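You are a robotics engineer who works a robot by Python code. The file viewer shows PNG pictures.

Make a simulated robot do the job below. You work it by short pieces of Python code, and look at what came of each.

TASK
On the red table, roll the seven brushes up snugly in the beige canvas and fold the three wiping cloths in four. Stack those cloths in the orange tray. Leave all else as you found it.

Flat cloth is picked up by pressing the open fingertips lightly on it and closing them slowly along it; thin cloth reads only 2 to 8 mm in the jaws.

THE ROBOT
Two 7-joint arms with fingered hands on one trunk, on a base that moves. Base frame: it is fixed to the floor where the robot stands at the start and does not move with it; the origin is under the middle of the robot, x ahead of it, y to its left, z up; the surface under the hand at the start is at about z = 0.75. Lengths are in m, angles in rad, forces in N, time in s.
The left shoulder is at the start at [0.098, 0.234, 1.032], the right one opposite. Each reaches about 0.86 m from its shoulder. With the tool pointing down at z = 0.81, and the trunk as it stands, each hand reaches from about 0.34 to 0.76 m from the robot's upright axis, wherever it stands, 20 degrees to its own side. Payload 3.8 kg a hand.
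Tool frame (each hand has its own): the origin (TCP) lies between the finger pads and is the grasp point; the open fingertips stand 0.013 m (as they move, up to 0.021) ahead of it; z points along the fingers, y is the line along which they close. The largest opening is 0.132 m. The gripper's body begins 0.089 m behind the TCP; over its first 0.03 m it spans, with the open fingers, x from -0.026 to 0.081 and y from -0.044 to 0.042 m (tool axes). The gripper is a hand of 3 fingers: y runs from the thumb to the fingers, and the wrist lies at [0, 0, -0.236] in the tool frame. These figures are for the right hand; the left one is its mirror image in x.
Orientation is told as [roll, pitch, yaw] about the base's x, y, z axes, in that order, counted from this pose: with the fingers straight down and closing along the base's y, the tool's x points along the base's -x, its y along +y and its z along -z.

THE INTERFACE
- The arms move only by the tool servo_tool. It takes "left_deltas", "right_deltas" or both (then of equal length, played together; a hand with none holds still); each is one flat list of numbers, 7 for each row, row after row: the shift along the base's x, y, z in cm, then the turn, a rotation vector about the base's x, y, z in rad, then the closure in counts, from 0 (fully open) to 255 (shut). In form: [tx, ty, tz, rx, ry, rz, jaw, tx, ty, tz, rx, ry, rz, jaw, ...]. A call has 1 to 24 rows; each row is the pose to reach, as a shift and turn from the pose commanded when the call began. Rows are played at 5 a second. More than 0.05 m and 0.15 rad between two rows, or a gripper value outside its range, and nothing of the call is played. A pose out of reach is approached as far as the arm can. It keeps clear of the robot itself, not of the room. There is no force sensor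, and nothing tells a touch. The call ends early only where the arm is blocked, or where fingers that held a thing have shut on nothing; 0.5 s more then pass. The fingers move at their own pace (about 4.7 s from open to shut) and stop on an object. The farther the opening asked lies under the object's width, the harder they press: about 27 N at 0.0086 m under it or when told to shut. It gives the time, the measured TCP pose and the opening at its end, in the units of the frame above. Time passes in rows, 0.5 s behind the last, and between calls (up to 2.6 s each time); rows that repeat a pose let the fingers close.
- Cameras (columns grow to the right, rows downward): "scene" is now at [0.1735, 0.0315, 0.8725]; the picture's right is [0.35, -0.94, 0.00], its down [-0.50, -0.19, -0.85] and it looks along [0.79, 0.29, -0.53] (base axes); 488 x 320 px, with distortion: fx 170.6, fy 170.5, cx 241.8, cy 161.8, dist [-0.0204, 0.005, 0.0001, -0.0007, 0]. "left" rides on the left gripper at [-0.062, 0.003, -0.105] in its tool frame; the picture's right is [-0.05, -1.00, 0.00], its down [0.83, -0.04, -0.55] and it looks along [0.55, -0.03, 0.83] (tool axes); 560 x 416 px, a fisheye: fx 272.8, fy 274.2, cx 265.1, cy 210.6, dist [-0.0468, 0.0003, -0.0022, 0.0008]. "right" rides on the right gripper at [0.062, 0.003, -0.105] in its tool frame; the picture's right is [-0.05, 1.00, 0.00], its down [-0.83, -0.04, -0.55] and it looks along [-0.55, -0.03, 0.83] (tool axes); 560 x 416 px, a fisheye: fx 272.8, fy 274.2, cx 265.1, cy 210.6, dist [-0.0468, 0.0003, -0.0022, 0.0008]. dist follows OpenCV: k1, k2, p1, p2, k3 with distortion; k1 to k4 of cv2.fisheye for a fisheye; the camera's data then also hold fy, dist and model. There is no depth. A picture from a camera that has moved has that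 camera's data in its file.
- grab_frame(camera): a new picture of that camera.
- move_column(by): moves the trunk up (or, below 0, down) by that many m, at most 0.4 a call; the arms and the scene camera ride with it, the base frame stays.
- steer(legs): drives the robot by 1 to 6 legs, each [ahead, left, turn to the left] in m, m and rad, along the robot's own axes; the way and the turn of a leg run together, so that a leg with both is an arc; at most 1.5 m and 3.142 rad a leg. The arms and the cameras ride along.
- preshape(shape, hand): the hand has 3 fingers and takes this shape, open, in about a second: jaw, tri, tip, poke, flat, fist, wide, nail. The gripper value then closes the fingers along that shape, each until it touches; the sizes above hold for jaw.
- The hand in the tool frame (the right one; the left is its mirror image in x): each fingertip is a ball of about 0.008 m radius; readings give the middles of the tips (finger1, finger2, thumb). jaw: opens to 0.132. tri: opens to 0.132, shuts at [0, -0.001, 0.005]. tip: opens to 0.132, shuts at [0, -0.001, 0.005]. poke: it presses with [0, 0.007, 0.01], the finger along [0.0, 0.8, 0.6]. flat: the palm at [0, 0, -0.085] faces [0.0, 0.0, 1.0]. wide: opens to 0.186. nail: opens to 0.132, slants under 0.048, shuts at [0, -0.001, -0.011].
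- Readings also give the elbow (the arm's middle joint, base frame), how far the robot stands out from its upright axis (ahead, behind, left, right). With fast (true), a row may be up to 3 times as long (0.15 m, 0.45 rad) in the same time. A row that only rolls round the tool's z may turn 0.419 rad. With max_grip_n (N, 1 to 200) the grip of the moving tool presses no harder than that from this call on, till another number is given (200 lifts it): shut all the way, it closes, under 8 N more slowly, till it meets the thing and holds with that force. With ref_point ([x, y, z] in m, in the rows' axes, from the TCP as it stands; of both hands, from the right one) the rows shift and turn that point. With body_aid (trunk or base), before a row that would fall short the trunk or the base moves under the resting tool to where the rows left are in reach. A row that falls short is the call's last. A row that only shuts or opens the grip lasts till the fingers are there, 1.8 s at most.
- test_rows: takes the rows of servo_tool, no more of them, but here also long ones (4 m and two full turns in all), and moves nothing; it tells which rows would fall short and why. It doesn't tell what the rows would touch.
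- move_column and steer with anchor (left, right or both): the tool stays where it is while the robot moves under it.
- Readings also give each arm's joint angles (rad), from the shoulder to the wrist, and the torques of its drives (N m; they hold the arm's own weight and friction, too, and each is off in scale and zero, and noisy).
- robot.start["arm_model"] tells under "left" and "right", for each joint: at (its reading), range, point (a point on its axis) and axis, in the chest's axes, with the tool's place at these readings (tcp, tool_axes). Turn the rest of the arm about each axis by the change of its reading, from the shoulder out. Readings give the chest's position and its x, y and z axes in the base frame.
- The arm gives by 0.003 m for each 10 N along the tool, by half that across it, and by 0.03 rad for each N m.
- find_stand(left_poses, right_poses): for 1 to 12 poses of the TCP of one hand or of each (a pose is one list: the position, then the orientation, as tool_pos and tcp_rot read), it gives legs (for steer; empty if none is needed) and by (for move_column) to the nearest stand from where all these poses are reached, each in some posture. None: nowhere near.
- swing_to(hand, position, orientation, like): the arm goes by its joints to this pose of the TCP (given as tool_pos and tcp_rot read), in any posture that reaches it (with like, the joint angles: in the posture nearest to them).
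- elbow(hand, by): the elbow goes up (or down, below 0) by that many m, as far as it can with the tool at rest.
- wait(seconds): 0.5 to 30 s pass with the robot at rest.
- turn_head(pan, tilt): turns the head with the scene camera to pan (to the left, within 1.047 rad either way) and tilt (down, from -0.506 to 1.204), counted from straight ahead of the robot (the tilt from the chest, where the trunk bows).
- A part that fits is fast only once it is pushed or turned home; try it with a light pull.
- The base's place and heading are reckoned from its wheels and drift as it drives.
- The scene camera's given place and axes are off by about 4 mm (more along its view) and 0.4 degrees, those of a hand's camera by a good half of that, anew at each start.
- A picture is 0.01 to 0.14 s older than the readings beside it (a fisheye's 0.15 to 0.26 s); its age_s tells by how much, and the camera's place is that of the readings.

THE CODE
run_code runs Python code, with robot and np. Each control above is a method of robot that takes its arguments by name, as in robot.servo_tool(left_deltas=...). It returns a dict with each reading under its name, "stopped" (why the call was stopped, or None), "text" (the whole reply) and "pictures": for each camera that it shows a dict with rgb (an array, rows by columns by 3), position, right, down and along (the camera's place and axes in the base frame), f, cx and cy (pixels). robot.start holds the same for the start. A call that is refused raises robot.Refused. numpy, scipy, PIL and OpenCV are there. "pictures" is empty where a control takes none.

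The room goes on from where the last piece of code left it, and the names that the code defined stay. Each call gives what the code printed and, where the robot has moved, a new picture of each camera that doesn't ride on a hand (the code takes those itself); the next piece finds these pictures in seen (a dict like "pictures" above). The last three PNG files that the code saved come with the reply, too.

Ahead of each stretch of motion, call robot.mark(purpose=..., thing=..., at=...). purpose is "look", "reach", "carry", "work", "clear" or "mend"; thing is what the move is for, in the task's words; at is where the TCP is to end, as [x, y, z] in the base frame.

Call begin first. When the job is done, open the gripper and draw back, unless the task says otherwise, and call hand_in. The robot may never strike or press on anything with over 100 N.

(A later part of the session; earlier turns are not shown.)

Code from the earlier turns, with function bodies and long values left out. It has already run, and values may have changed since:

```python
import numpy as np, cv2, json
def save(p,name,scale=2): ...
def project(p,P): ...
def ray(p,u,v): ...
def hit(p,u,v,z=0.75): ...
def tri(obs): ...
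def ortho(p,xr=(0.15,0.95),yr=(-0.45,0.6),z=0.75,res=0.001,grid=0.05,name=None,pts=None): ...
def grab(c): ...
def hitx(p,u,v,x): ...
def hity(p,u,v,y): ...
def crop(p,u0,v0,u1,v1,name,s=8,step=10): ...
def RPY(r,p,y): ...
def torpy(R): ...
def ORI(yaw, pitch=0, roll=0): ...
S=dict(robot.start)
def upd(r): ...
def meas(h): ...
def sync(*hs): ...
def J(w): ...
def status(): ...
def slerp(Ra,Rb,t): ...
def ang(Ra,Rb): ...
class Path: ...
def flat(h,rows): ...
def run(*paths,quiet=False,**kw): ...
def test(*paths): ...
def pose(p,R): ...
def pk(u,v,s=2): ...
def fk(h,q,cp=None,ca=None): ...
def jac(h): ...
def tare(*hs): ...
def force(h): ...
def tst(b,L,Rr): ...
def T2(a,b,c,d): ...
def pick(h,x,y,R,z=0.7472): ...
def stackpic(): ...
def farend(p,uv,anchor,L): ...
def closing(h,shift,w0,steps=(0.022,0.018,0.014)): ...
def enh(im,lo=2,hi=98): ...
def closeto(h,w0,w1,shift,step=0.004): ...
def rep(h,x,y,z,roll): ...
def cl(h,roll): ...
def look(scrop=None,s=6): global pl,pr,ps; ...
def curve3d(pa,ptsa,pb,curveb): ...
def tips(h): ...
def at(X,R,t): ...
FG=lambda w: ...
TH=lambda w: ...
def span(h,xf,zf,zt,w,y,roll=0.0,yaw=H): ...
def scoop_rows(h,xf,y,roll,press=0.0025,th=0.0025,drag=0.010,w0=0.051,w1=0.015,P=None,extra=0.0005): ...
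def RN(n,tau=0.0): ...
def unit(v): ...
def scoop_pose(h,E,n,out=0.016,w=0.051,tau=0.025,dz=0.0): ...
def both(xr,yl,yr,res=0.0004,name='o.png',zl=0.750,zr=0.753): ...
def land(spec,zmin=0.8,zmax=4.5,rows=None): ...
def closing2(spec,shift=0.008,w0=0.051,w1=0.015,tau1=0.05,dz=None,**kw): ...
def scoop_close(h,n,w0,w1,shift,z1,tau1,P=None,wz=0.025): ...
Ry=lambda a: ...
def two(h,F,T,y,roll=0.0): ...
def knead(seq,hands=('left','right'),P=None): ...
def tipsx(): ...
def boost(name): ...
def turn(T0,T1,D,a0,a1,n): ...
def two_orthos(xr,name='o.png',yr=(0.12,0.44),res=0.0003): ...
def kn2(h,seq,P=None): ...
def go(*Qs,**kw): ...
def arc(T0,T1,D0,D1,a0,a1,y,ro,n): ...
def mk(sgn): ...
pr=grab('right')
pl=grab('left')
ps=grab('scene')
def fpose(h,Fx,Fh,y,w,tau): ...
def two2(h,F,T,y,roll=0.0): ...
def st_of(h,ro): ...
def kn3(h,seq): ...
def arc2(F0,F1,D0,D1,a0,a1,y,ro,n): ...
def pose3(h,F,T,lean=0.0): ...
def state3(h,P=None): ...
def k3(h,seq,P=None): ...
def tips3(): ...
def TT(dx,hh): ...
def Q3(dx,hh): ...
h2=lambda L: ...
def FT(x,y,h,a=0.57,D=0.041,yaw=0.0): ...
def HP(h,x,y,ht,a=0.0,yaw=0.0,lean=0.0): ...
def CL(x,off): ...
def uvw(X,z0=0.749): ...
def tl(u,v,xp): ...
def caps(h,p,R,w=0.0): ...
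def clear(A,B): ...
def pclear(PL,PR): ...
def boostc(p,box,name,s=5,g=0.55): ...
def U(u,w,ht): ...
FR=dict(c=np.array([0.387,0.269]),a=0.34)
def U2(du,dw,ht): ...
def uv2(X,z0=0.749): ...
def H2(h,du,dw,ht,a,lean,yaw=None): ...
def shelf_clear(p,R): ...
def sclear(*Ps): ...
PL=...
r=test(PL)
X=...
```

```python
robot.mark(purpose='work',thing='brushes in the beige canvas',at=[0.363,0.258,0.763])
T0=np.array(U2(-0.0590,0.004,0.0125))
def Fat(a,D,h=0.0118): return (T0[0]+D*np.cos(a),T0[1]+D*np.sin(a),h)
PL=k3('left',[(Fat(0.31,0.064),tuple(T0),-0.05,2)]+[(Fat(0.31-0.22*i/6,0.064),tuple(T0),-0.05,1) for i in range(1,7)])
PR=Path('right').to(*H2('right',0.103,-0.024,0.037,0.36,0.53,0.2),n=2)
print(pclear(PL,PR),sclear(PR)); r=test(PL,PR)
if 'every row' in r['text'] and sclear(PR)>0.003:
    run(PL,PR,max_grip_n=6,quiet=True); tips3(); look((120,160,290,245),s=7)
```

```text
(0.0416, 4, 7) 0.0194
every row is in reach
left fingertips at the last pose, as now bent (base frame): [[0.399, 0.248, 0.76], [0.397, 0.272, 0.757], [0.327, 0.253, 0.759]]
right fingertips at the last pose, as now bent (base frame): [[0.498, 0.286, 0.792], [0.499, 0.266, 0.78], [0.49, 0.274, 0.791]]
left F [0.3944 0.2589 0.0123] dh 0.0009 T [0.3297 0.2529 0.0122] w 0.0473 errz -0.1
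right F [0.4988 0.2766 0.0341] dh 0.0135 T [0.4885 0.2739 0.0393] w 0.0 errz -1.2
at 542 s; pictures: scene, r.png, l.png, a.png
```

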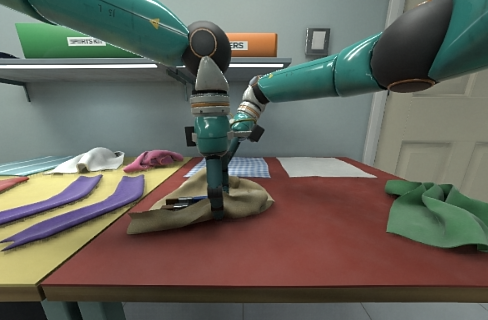

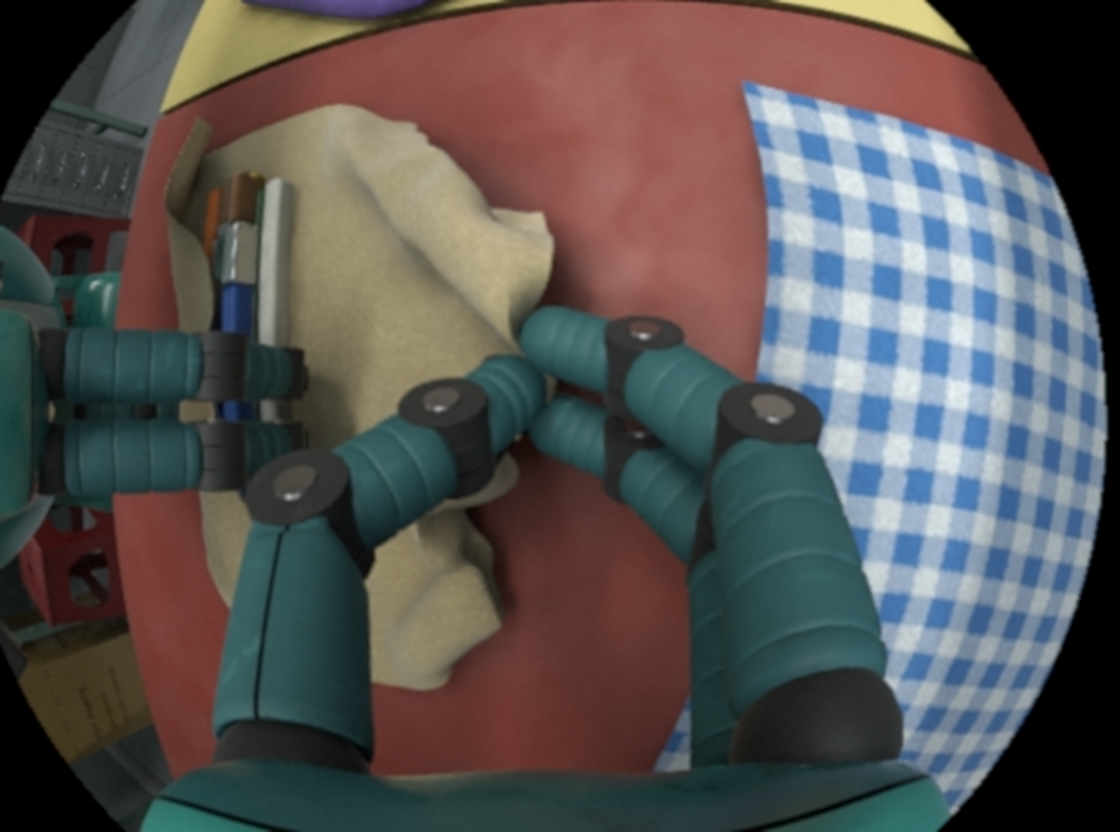

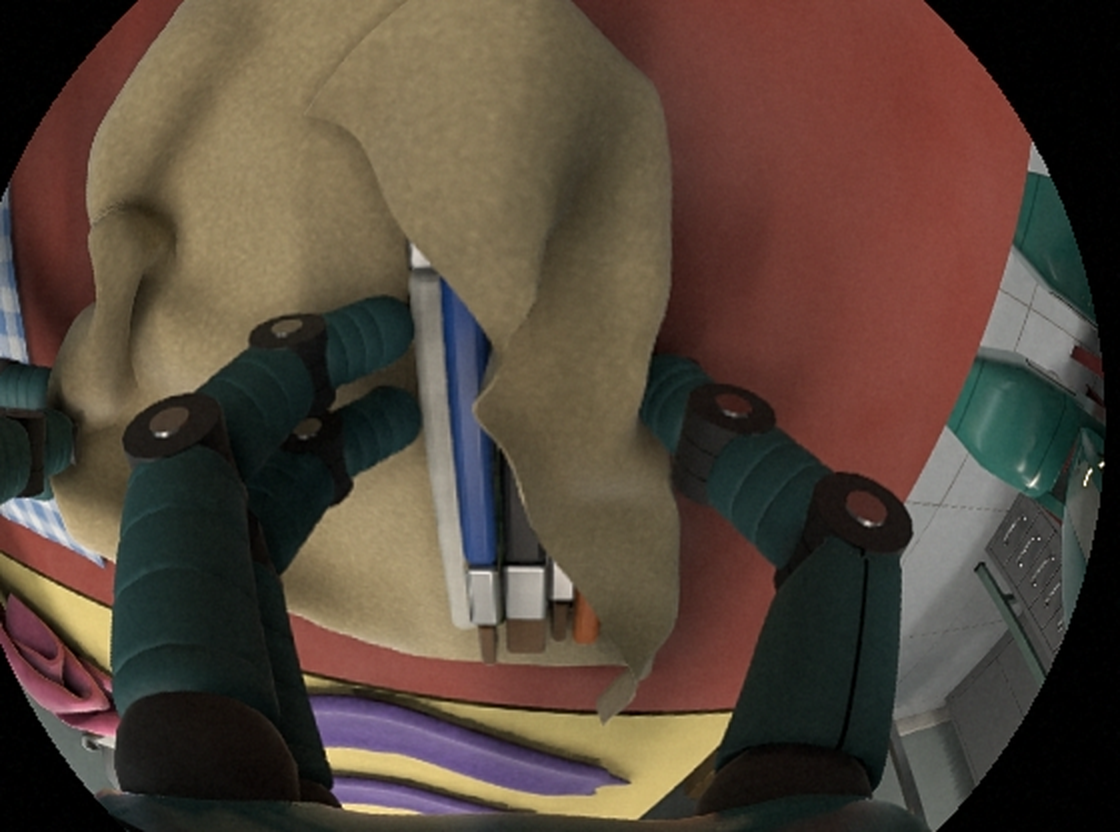

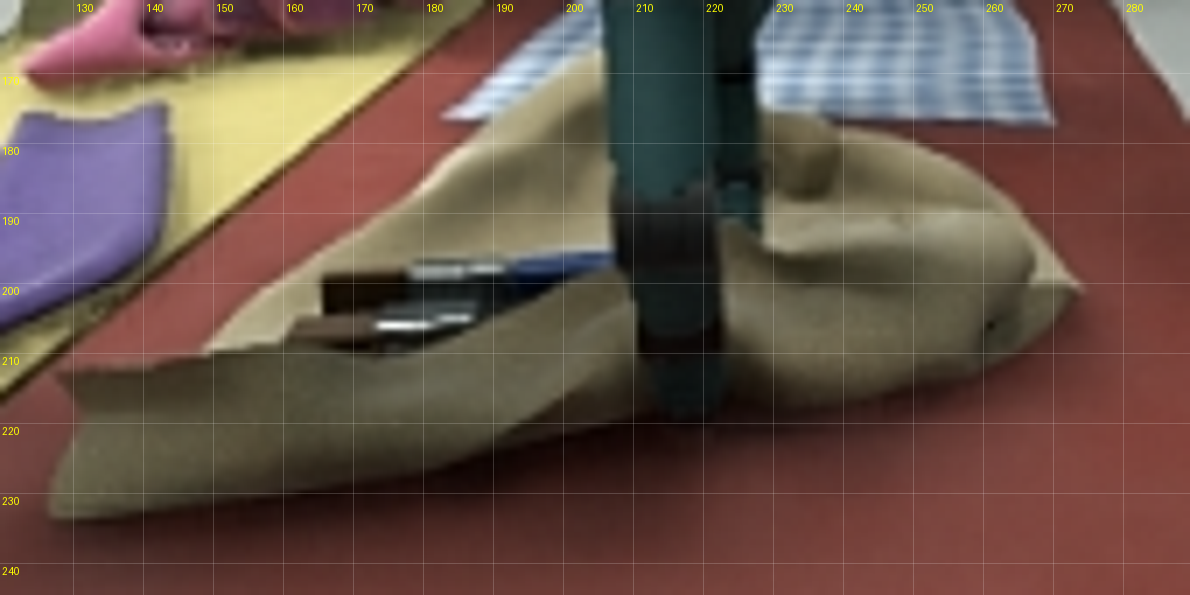

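```python
crop(pr,215,130,335,260,'c.png',s=7)
FR=dict(c=np.array([0.363,0.256]),a=0.13)
for a in [(467,625),(420,330)]: print('white',uv2(hit(pl,*h2([a])[0],0.7475+0.014),0.7475))
for a in [(291,190),(288,330)]: print('white front R',uv2(hit(pr,*h2([a])[0],0.7505+0.002),0.7505))
for n,a,z in (('white',(462,627),0.014),('blue',(489,662),0.026),('black',(527,652),0.02),('purple',(560,640),0.013),('orange',(587,642),0.009)):
    print(n,uv2(hit(pl,*h2([a])[0],0.7475+z),0.7475))
for a in [(212,152),(280,120),(345,104),(415,122)]: print('left side R',uv2(hit(pr,*h2([a])[0],0.7505+0.002),0.7505))
for a in [(372,680),(430,688),(500,625)]: print('right side R',uv2(hit(pr,*h2([a])[0],0.7505+0.002),0.7505))
for a in [(600,25),(660,100),(670,250),(680,540),(672,630)]: print('rear L',uv2(hit(pl,*h2([a])[0],0.7475+0.010),0.7475))
X=curve3d(pl,h2([(410,240),(470,305),(478,405),(520,495),(555,560),(600,630),(637,675),(603,720)]),ps,[(236,189),(228,190),(222,192),(208,197),(198,201),(188,206),(178,209),(160,209),(150,210.5),(140,212),(127,212.5)])
for x in X: print(uv2(x))
print(uv2(tips('left')[:2].mean(0),0.7475),uv2(tips('left')[2],0.7475),uv2(tips('right').mean(0),0.7505))
```

```text
white [0.0197 0.0868 0.014 ]
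white [ 0.0243 -0.0132  0.014 ]
white front R [0.0194 0.0848 0.002 ]
white front R [0.0224 0.0261 0.002 ]
white [0.0214 0.0881 0.014 ]
blue [0.0119 0.0908 0.026 ]
black [-0.0001  0.093   0.02  ]
purple [-0.0111  0.0955  0.013 ]
orange [-0.0212  0.1024  0.009 ]
left side R [-0.0436  0.1246  0.002 ]
left side R [0.0062 0.1238 0.002 ]
left side R [0.0441 0.1181 0.002 ]
left side R [0.0782 0.0985 0.002 ]
right side R [ 0.0515 -0.1108  0.002 ]
right side R [ 0.0782 -0.1077  0.002 ]
right side R [ 0.1076 -0.0762  0.002 ]
rear L [-0.0132 -0.0805  0.01  ]
rear L [-0.0259 -0.0645  0.01  ]
rear L [-0.03   -0.0315  0.01  ]
rear L [-0.0447  0.0516  0.01  ]
rear L [-0.0508  0.0957  0.01  ]
(204.75, 119.75) [0.3891 0.2242 0.7785] 0.0021
(234.75, 152.25) [0.3765 0.231  0.7838] 0.0001
(238.75, 202.25) [0.3734 0.2527 0.7794] 0.0001
(259.75, 247.25) [0.3621 0.2776 0.7742] 0.0
(277.25, 279.75) [0.349  0.3054 0.7658] 0.0
(299.75, 314.75) [0.3308 0.3307 0.7697] 0.0001
(318.25, 337.25) [0.3157 0.3443 0.7772] 0.0
(301.25, 359.75) [0.3162 0.3861 0.7721] 0.0001
[ 0.0218 -0.0349  0.0295]
[ 0.0102 -0.0265  0.0348]
[ 0.0099 -0.0046  0.0304]
[0.0019 0.0215 0.0252]
[-0.0074  0.0508  0.0168]
[-0.0223  0.0782  0.0207]
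[-0.0354  0.0937  0.0282]
[-0.0295  0.135   0.0231]
[ 0.0316 -0.0013  0.0123] [-0.0334  0.0012  0.0122] [0.1338 0.0024 0.0358]
at 542 s; pictures: c.png
```

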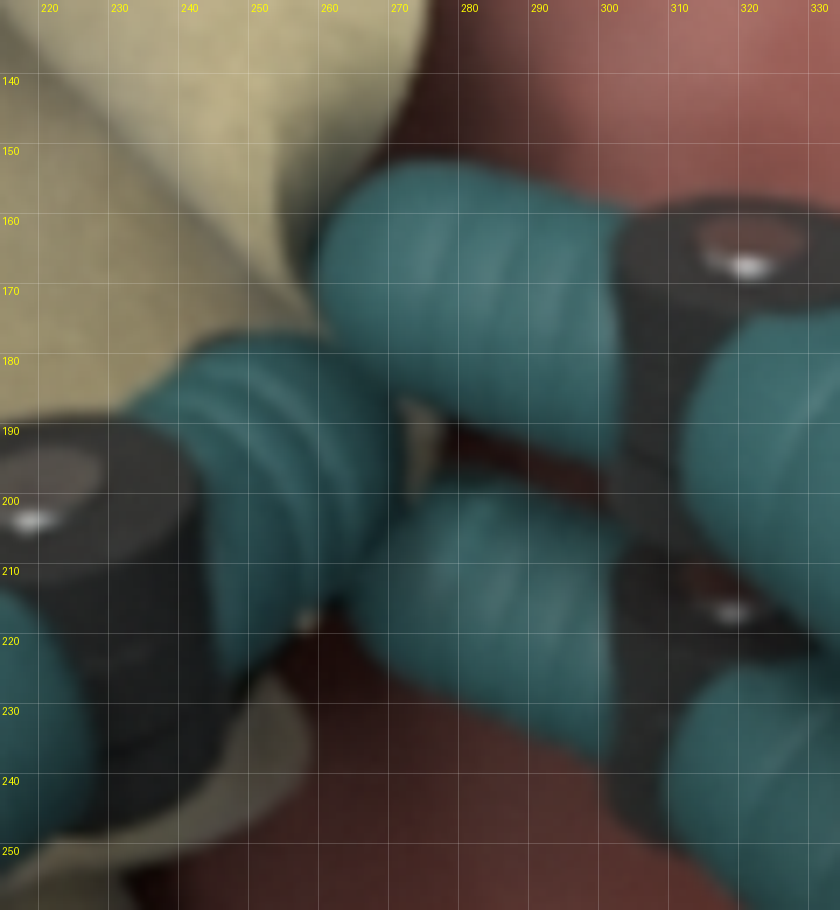

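```python
r=robot.servo_tool(right_deltas=[0,0,0,0,0,0,255],max_grip_n=20); upd(r); print(S['right_width'],r['stopped'])
robot.mark(purpose='work',thing='inner flap of the beige canvas',at=[0.355,0.335,0.778])
PL=k3('left',[(U2(0.039,0.0,0.015),U2(-0.043,0.001,0.014),-0.05,3),(U2(0.040,0.01,0.040),U2(-0.060,0.01,0.026),-0.08,4),(U2(0.036,0.078,0.044),U2(-0.064,0.078,0.022),-0.12,3),(U2(0.034,0.078,0.044),U2(-0.026,0.078,0.025),-0.12,8)])
print(pclear(PL,Path('right'))); r=test(PL)
if 'every row' in r['text']:
    run(PL,quiet=True); tips3(); look((120,160,290,245),s=7)
```

```text
0.0 None
(0.0369, 4, 7)
every row is in reach
left fingertips at the last pose, as now bent (base frame): [[0.389, 0.325, 0.793], [0.387, 0.349, 0.79], [0.327, 0.329, 0.771]]
left F [0.387  0.3366 0.0437] dh 0.0022 T [0.3266 0.3282 0.0239] w 0.0461 errz -0.5
right F [0.4975 0.2764 0.0341] dh 0.0119 T [0.4888 0.2741 0.039 ] w 0.0 errz -1.3
at 546 s; pictures: scene, r.png, l.png, a.png
```

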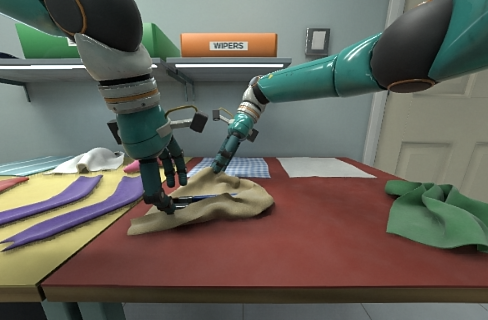

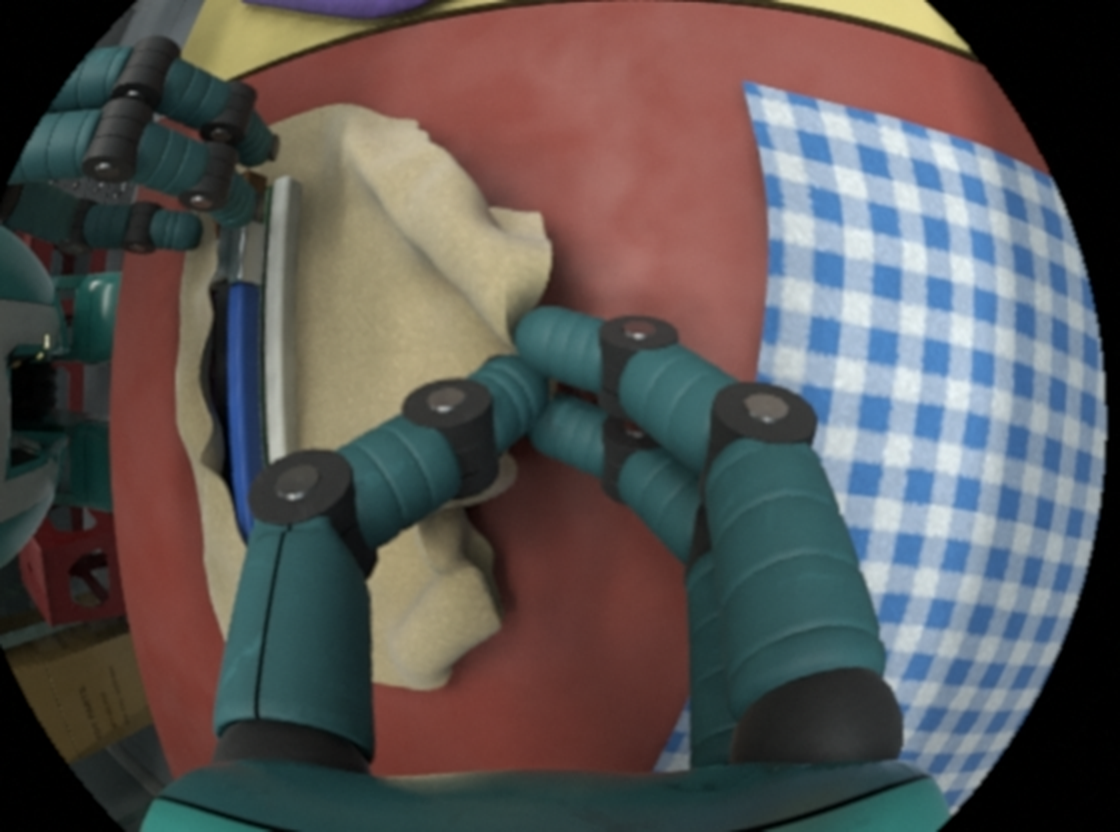

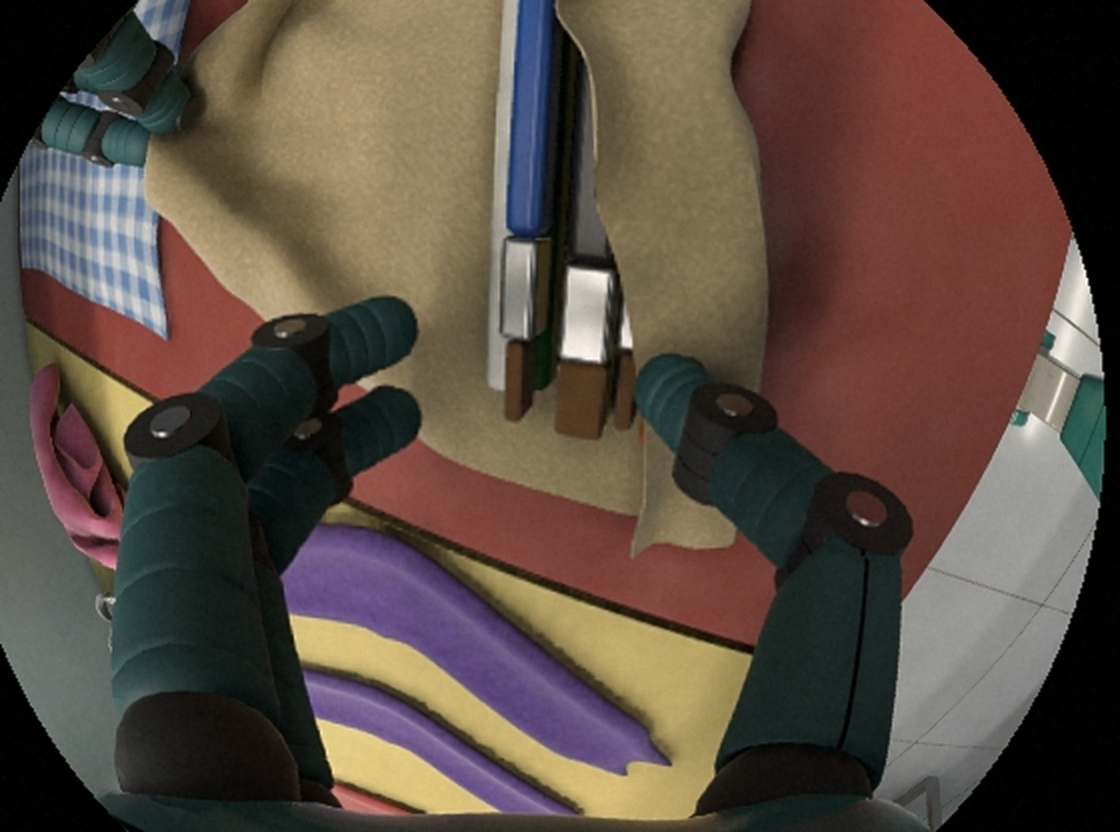

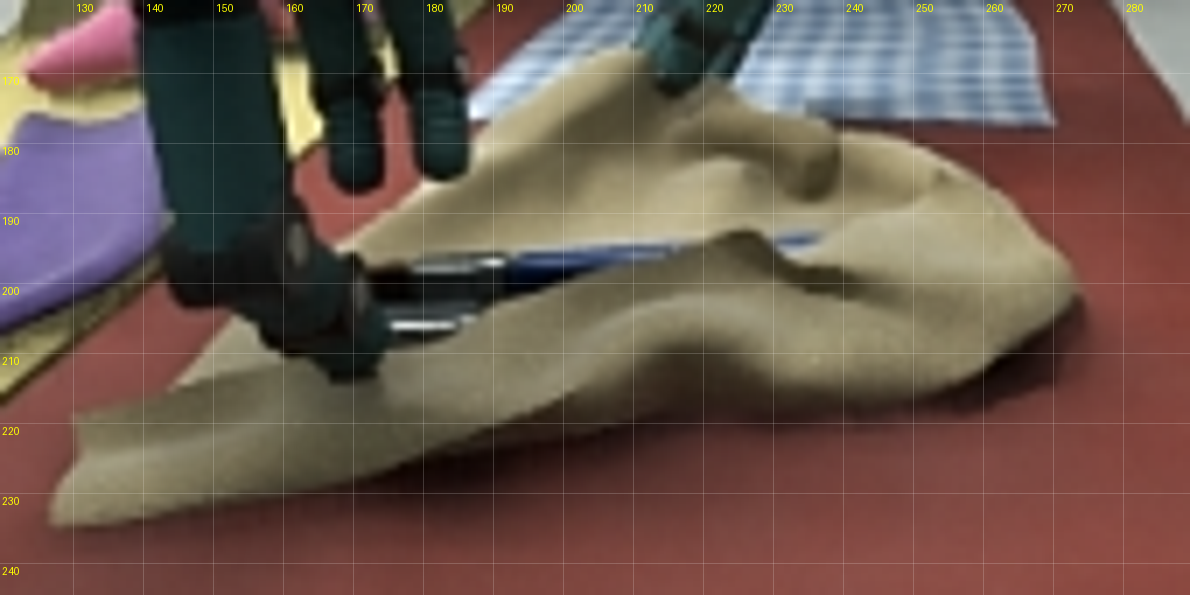

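```python
import inspect
status()
look((120,130,330,260),s=5)
```

```text
<lambda> (L)
left pos [0.3565 0.3332 0.7861] err [ 0.8 -1.1 -0.5] z [ 0.34 -0.09 -0.94] y [0.94 0.12 0.33] w 0.0461 q [ 2.24  1.18 -1.78  2.34 -1.96  1.12 -1.27] elb [0.2551, 0.6292, 1.1229]
right pos [0.494  0.2733 0.79  ] err [-0.4 -2.1 -1.3] z [-0.32  0.47 -0.82] y [ 0.95  0.15 -0.28] w 0.0 q [ 1.93  0.45 -1.15  0.73 -1.16  1.5  -2.56] elb [0.32, -0.003, 0.9959]
t 546.3 base [-0.0994, 0.2149, 0.002] chest [-0.0477, 0.2148, 1.0346] stopped None
at 546 s; pictures: r.png, l.png, a.png
```

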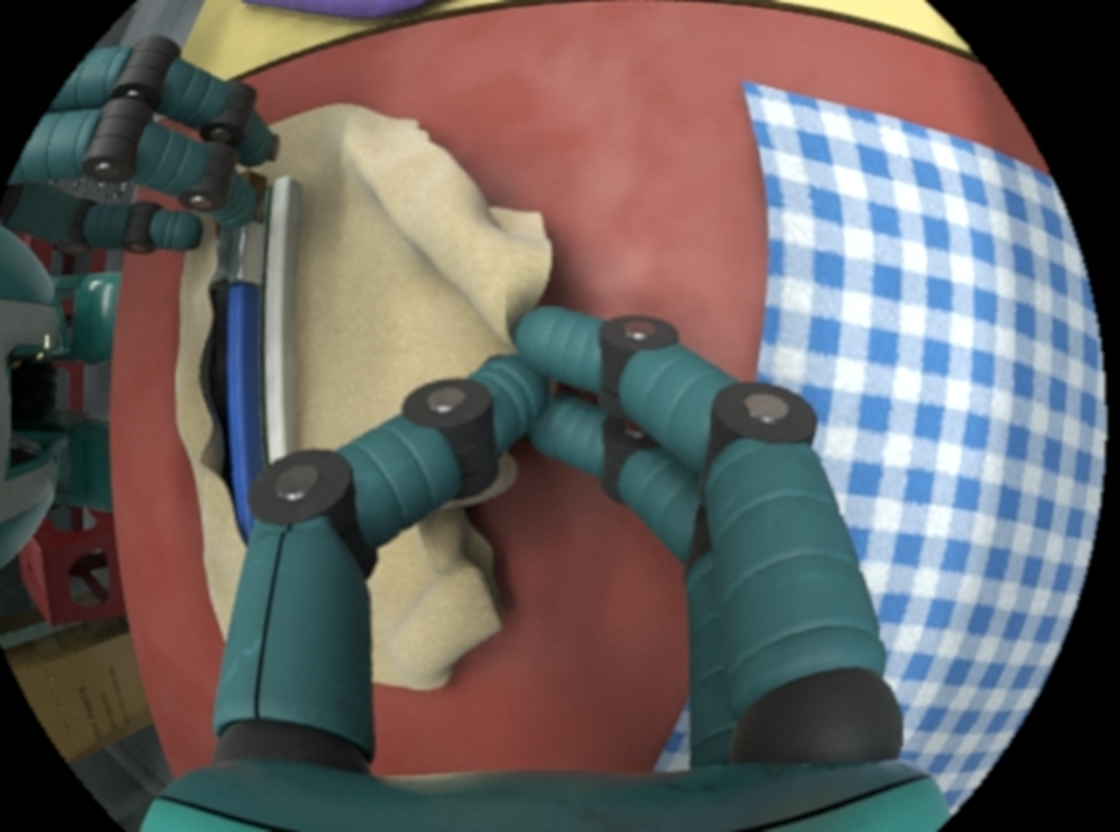

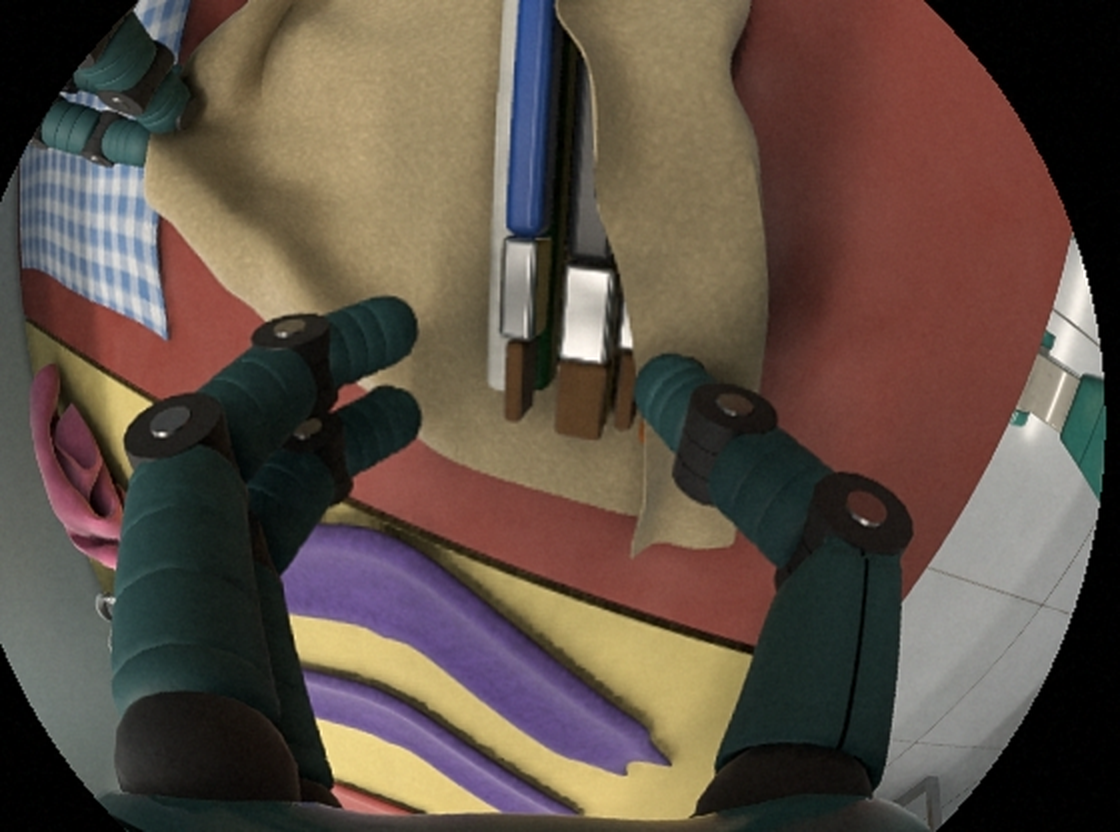

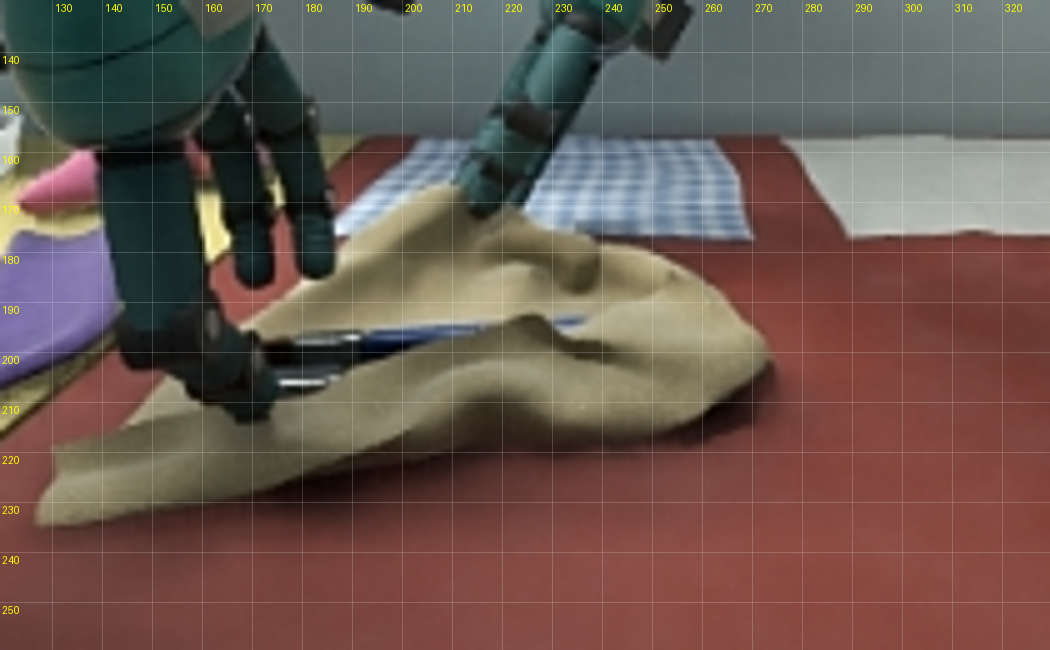

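```python
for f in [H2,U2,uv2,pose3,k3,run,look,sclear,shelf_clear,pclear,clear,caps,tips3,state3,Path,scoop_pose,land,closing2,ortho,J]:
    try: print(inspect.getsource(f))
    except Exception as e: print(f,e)
print(FR)
ortho(pr,xr=(0.26,0.56),yr=(0.10,0.42),z=0.76,res=0.0004,grid=0.02,name='o1.png')
ortho(pl,xr=(0.26,0.56),yr=(0.10,0.42),z=0.76,res=0.0004,grid=0.02,name='o2.png')
```

```text
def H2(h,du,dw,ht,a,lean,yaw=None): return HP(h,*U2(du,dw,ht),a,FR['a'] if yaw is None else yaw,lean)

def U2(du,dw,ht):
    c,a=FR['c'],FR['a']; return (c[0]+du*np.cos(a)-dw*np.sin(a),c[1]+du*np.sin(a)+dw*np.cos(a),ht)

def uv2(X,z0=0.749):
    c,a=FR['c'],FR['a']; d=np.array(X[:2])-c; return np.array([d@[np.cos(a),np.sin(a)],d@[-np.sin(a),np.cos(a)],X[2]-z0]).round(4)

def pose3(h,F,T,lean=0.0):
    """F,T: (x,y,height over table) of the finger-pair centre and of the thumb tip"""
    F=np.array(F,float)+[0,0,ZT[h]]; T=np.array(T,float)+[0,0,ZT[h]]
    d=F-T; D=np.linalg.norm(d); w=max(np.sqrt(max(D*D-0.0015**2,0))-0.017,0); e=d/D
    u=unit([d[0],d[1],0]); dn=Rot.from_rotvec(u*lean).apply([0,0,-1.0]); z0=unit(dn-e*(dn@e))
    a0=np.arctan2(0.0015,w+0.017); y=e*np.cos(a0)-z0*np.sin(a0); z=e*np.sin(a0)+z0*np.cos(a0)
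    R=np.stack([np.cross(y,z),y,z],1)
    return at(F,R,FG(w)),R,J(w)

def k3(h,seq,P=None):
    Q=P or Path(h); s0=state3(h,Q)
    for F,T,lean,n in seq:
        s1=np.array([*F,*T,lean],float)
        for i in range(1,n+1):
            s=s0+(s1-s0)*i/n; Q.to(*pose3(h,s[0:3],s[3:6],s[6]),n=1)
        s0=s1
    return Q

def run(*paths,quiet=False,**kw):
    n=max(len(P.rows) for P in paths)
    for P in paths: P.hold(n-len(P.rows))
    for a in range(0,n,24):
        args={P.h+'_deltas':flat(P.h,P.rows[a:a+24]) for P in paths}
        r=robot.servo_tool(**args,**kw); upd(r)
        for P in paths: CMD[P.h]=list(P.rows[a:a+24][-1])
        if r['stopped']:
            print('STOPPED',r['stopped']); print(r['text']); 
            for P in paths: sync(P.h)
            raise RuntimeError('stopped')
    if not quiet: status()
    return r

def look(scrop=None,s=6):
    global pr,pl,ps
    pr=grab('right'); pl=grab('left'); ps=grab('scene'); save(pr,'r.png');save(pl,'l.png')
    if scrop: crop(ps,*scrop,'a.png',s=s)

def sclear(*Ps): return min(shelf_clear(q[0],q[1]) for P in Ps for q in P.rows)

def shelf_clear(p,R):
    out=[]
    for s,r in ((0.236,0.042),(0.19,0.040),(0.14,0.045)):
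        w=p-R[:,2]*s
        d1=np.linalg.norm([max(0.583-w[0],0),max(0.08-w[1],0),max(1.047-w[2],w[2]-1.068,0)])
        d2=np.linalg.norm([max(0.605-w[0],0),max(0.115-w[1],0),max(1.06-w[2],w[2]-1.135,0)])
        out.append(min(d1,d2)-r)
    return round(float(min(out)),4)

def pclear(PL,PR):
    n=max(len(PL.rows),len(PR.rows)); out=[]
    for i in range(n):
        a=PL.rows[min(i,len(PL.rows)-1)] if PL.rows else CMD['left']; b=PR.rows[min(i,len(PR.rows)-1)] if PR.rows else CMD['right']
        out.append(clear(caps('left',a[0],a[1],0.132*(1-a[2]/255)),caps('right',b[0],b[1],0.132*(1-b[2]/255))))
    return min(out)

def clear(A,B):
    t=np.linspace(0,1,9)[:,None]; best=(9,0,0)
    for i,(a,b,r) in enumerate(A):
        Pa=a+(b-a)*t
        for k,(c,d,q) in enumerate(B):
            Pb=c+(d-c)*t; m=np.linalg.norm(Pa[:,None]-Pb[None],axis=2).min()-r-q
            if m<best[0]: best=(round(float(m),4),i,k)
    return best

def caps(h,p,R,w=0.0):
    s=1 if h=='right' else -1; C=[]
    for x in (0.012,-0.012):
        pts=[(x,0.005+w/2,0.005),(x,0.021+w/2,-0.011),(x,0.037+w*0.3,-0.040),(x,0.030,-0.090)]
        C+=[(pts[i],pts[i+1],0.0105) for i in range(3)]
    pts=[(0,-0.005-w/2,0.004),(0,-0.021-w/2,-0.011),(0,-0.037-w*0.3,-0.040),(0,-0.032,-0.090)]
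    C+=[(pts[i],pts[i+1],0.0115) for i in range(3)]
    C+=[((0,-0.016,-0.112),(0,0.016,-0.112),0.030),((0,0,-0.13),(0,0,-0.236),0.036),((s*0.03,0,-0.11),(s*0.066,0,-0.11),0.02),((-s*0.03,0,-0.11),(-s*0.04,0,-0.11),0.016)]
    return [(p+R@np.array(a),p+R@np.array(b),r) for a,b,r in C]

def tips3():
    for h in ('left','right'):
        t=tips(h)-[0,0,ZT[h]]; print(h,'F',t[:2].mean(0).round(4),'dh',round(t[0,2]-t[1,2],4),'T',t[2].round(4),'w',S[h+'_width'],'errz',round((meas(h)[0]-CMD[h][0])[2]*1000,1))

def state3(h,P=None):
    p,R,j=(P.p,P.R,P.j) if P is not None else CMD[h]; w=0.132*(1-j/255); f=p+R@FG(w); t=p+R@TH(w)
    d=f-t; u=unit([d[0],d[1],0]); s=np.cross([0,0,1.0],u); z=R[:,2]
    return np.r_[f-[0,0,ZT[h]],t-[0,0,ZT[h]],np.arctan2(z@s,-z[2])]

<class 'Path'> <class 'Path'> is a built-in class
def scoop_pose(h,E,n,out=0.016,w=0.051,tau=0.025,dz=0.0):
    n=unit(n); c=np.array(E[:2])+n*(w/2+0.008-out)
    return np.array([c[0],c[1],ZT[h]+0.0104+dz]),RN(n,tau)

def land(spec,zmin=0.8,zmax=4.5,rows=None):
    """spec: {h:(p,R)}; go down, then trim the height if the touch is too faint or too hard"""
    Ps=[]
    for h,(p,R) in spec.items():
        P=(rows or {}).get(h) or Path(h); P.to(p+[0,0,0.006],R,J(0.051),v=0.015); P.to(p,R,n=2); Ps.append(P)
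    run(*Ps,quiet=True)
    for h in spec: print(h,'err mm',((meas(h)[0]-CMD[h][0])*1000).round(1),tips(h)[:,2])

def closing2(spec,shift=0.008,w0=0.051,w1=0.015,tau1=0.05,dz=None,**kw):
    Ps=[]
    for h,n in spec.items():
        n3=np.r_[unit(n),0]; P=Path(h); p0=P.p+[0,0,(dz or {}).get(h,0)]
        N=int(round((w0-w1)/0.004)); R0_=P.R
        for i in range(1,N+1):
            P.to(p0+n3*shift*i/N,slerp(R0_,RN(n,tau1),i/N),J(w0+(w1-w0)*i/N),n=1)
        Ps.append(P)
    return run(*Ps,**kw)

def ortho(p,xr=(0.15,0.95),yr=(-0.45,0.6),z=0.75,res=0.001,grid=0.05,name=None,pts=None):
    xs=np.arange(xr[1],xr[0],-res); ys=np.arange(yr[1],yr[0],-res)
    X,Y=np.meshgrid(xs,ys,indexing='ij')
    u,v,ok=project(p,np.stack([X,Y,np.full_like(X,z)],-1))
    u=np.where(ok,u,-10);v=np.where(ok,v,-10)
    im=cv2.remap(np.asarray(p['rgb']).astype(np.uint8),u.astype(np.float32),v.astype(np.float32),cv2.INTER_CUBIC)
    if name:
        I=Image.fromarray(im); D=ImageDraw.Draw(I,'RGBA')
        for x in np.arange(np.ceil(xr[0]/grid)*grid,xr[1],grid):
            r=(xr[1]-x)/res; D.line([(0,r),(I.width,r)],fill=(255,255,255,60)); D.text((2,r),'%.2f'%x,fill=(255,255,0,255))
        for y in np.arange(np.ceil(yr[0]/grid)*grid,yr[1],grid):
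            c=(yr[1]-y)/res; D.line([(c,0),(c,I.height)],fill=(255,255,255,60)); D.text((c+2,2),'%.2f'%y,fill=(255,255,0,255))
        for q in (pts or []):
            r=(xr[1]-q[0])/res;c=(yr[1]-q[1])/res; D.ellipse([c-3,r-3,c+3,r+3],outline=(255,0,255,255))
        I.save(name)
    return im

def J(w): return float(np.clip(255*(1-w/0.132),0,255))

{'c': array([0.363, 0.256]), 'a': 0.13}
at 546 s; pictures: o1.png, o2.png
```

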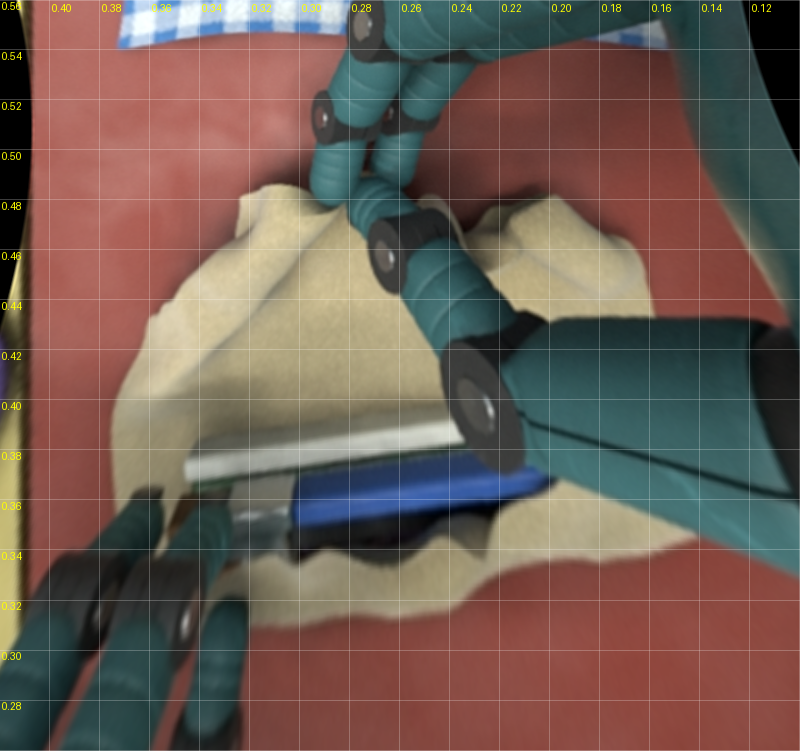

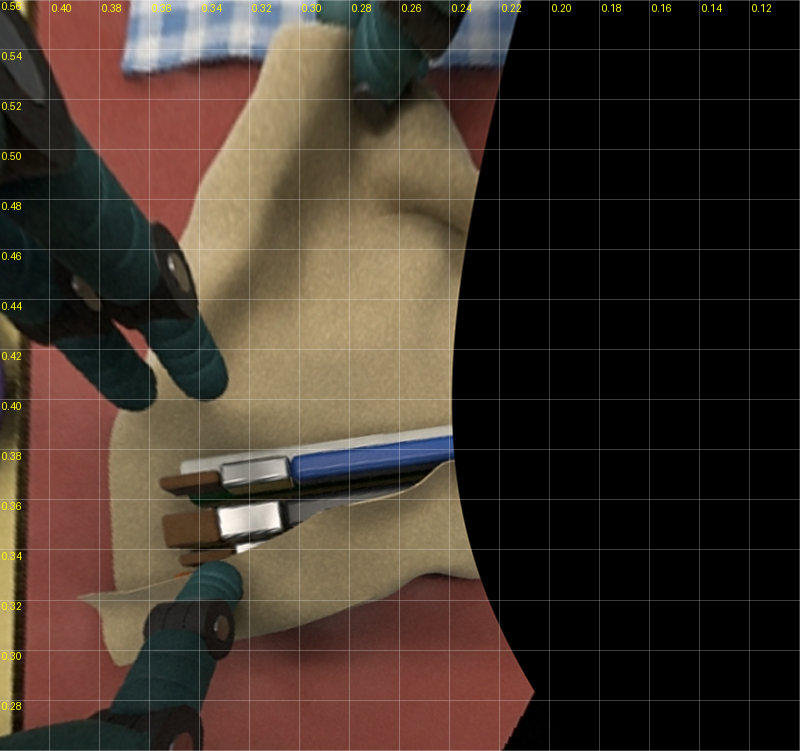

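```python
s=state3('left'); print(s, uv2(s[0:3],0), uv2(s[3:6],0))
P=k3('left',[(U2(0.028,0.076,0.050),U2(-0.032,0.076,0.036),s[6],2),(U2(0.020,0.062,0.050),U2(-0.042,0.062,0.040),s[6],2)])
print(sclear(P),pclear(P,Path('right')))
robot.mark(purpose='reach',thing='inner edge of the beige canvas',at=[float(v) for v in P.p])
run(P,quiet=True); tips3(); look((120,160,290,245),s=7)
```

```text
[ 0.38660164  0.33774939  0.044       0.32710793  0.32997134  0.025
 -0.13290006] [0.034 0.078 0.044] [-0.026  0.078  0.025]
0.2443 (0.0812, 4, 7)
left F [0.375  0.3188 0.0499] dh 0.0023 T [0.3138 0.3104 0.0396] w 0.0448 errz -0.3
right F [0.4975 0.2765 0.0341] dh 0.0119 T [0.4888 0.2742 0.039 ] w 0.0 errz -1.3
at 548 s; pictures: scene, r.png, l.png, a.png
```

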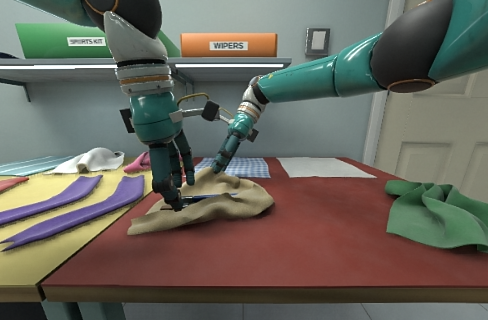

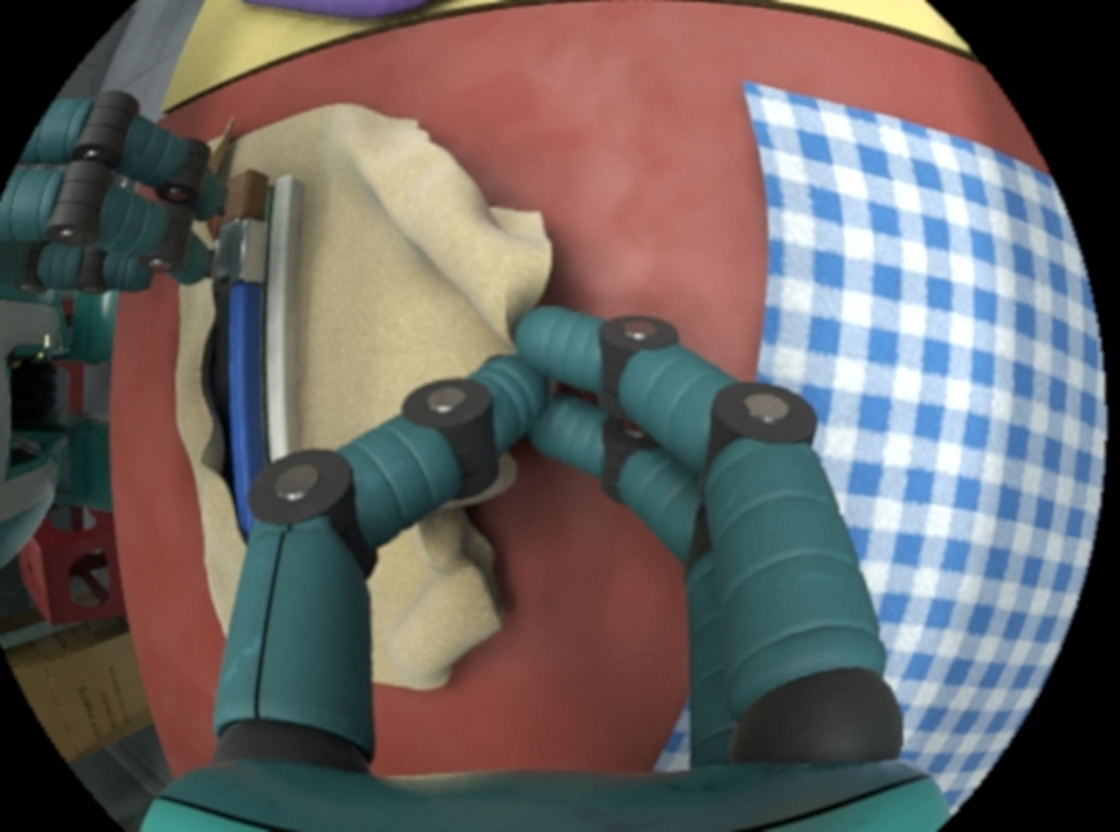

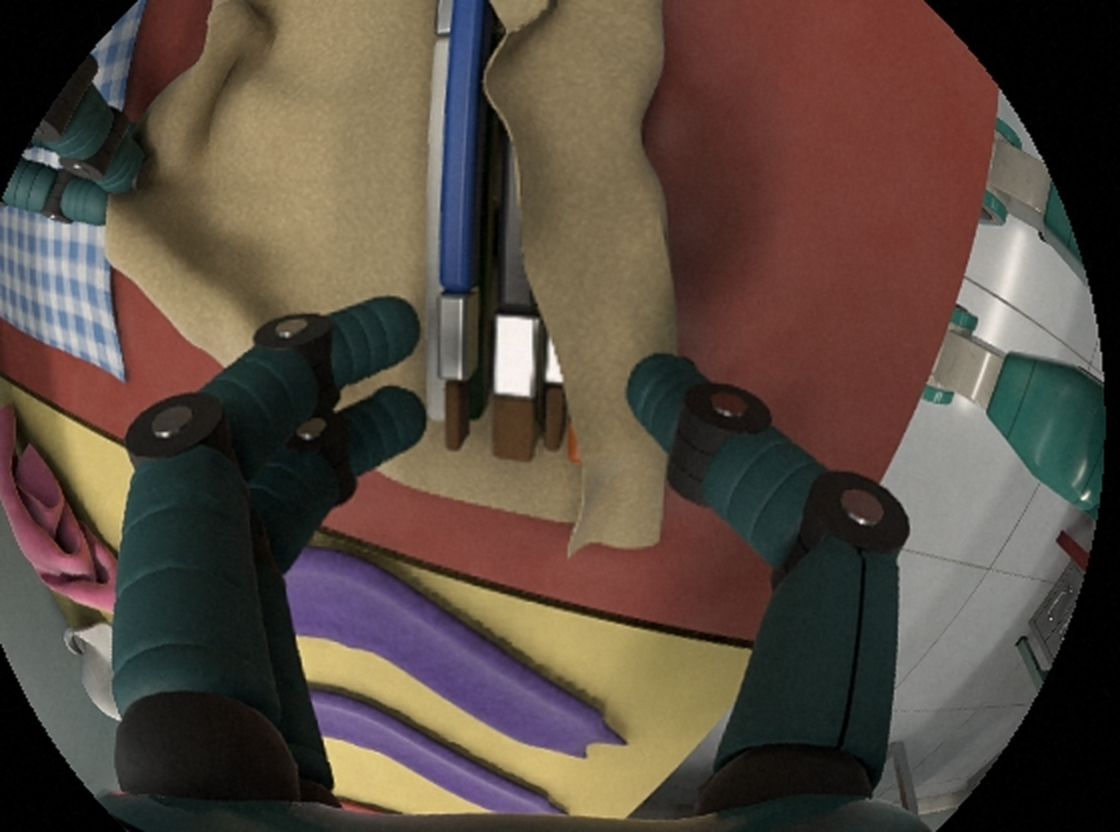

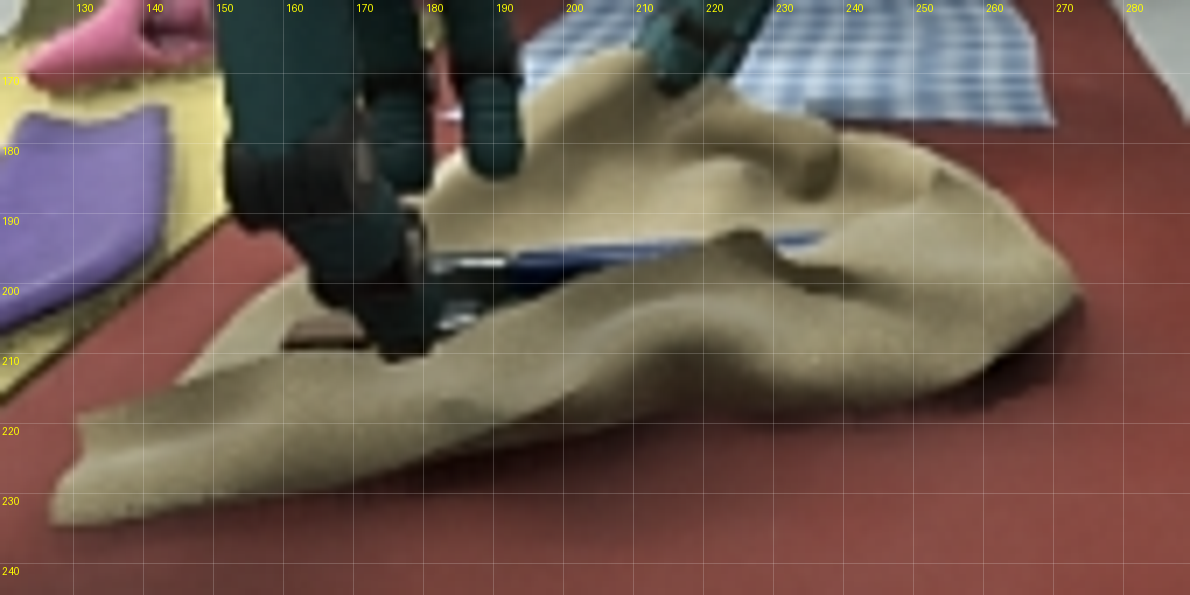

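```python
lipL=h2([(570,555),(582,510),(580,460),(568,420),(555,360),(537,300),(522,240),(515,170),(500,120),(485,80)])
lipS=[(130.5,219),(145,214.5),(160,209.5),(170,209),(180,208),(190,203),(200,198.5),(210,195),(220,193.5),(226,192.5)]
try:
    X=curve3d(pl,lipL,ps,lipS)
    for x in X: print(x if not hasattr(x,'__len__') else x)
except Exception as e: print(e)
```

```text
(284.75, 277.25) [0.3226 0.3892 0.7575] 0.0
(290.75, 254.75) [0.3236 0.3635 0.7657] 0.0
(289.75, 229.75) [0.3285 0.3434 0.7707] 0.0001
(283.75, 209.75) [0.3346 0.3333 0.768 ] 0.0001
(277.25, 179.75) [0.342  0.3175 0.766 ] 0.0
(268.25, 149.75) [0.3493 0.3003 0.7724] 0.0001
(260.75, 119.75) [0.3551 0.2852 0.7773] 0.0
(257.25, 84.75) [0.359  0.2684 0.7816] 0.0001
(249.75, 59.75) [0.3649 0.2568 0.7809] 0.0
(242.25, 39.75) [0.3706 0.2471 0.7801] 0.0
[0.32257769 0.38921298 0.75747553]
[0.32363549 0.3634894  0.76573385]
[0.32854694 0.34336325 0.77067518]
[0.3346493  0.33325251 0.76795058]
[0.34196717 0.31750591 0.76598071]
[0.34930039 0.30032665 0.7724129 ]
[0.3551027  0.28517806 0.77728894]
[0.35902469 0.26844611 0.78160938]
[0.36493041 0.25681434 0.78090463]
[0.37061838 0.24706839 0.78011055]
at 548 s; pictures: none, as the robot has not moved
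```

```python
crop(pl,205,170,345,290,'c1.png',s=8)
crop(pr,85,45,185,150,'c2.png',s=9)
for nm,a,b in [('blue head',(455,448),(250,172)),('white end',(436,420),(288,178)),('corner',(570,555),(234,120))]:
    A=h2([a])[0];B=h2([b])[0]; X,e=tri([(pl,*A),(pr,*B)]); print(nm,uv2(X),e)
for nm,a,z in [('black',(515,458),0.768),('purple',(553,450),0.758),('orange',(575,460),0.758),('side',(570,520),0.751),('side2',(440,497),0.751),('foldend',(660,545),0.757),('fold',(668,450),0.76),('fold',(675,300),0.76)]:
    print(nm,uv2(hit(pl,*h2([a])[0],z)))
```

```text
blue head [0.0135 0.0901 0.0238] [0.0012764784351891197, 0.001276478435189233]
white end [0.0237 0.0883 0.0111] [0.0013869053658683533, 0.0013869053658682035]
corner [-0.0229  0.1347  0.0094] [0.0014548304737865062, 0.0014548304737866643]
black [-0.0034  0.0949  0.019 ]
purple [-0.0136  0.096   0.009 ]
orange [-0.0208  0.0986  0.009 ]
side [-0.021   0.1268  0.002 ]
side2 [0.0267 0.1255 0.002 ]
foldend [-0.0534  0.1283  0.008 ]
fold [-0.0489  0.0899  0.011 ]
fold [-0.044   0.0442  0.011 ]
at 548 s; pictures: c1.png, c2.png
```

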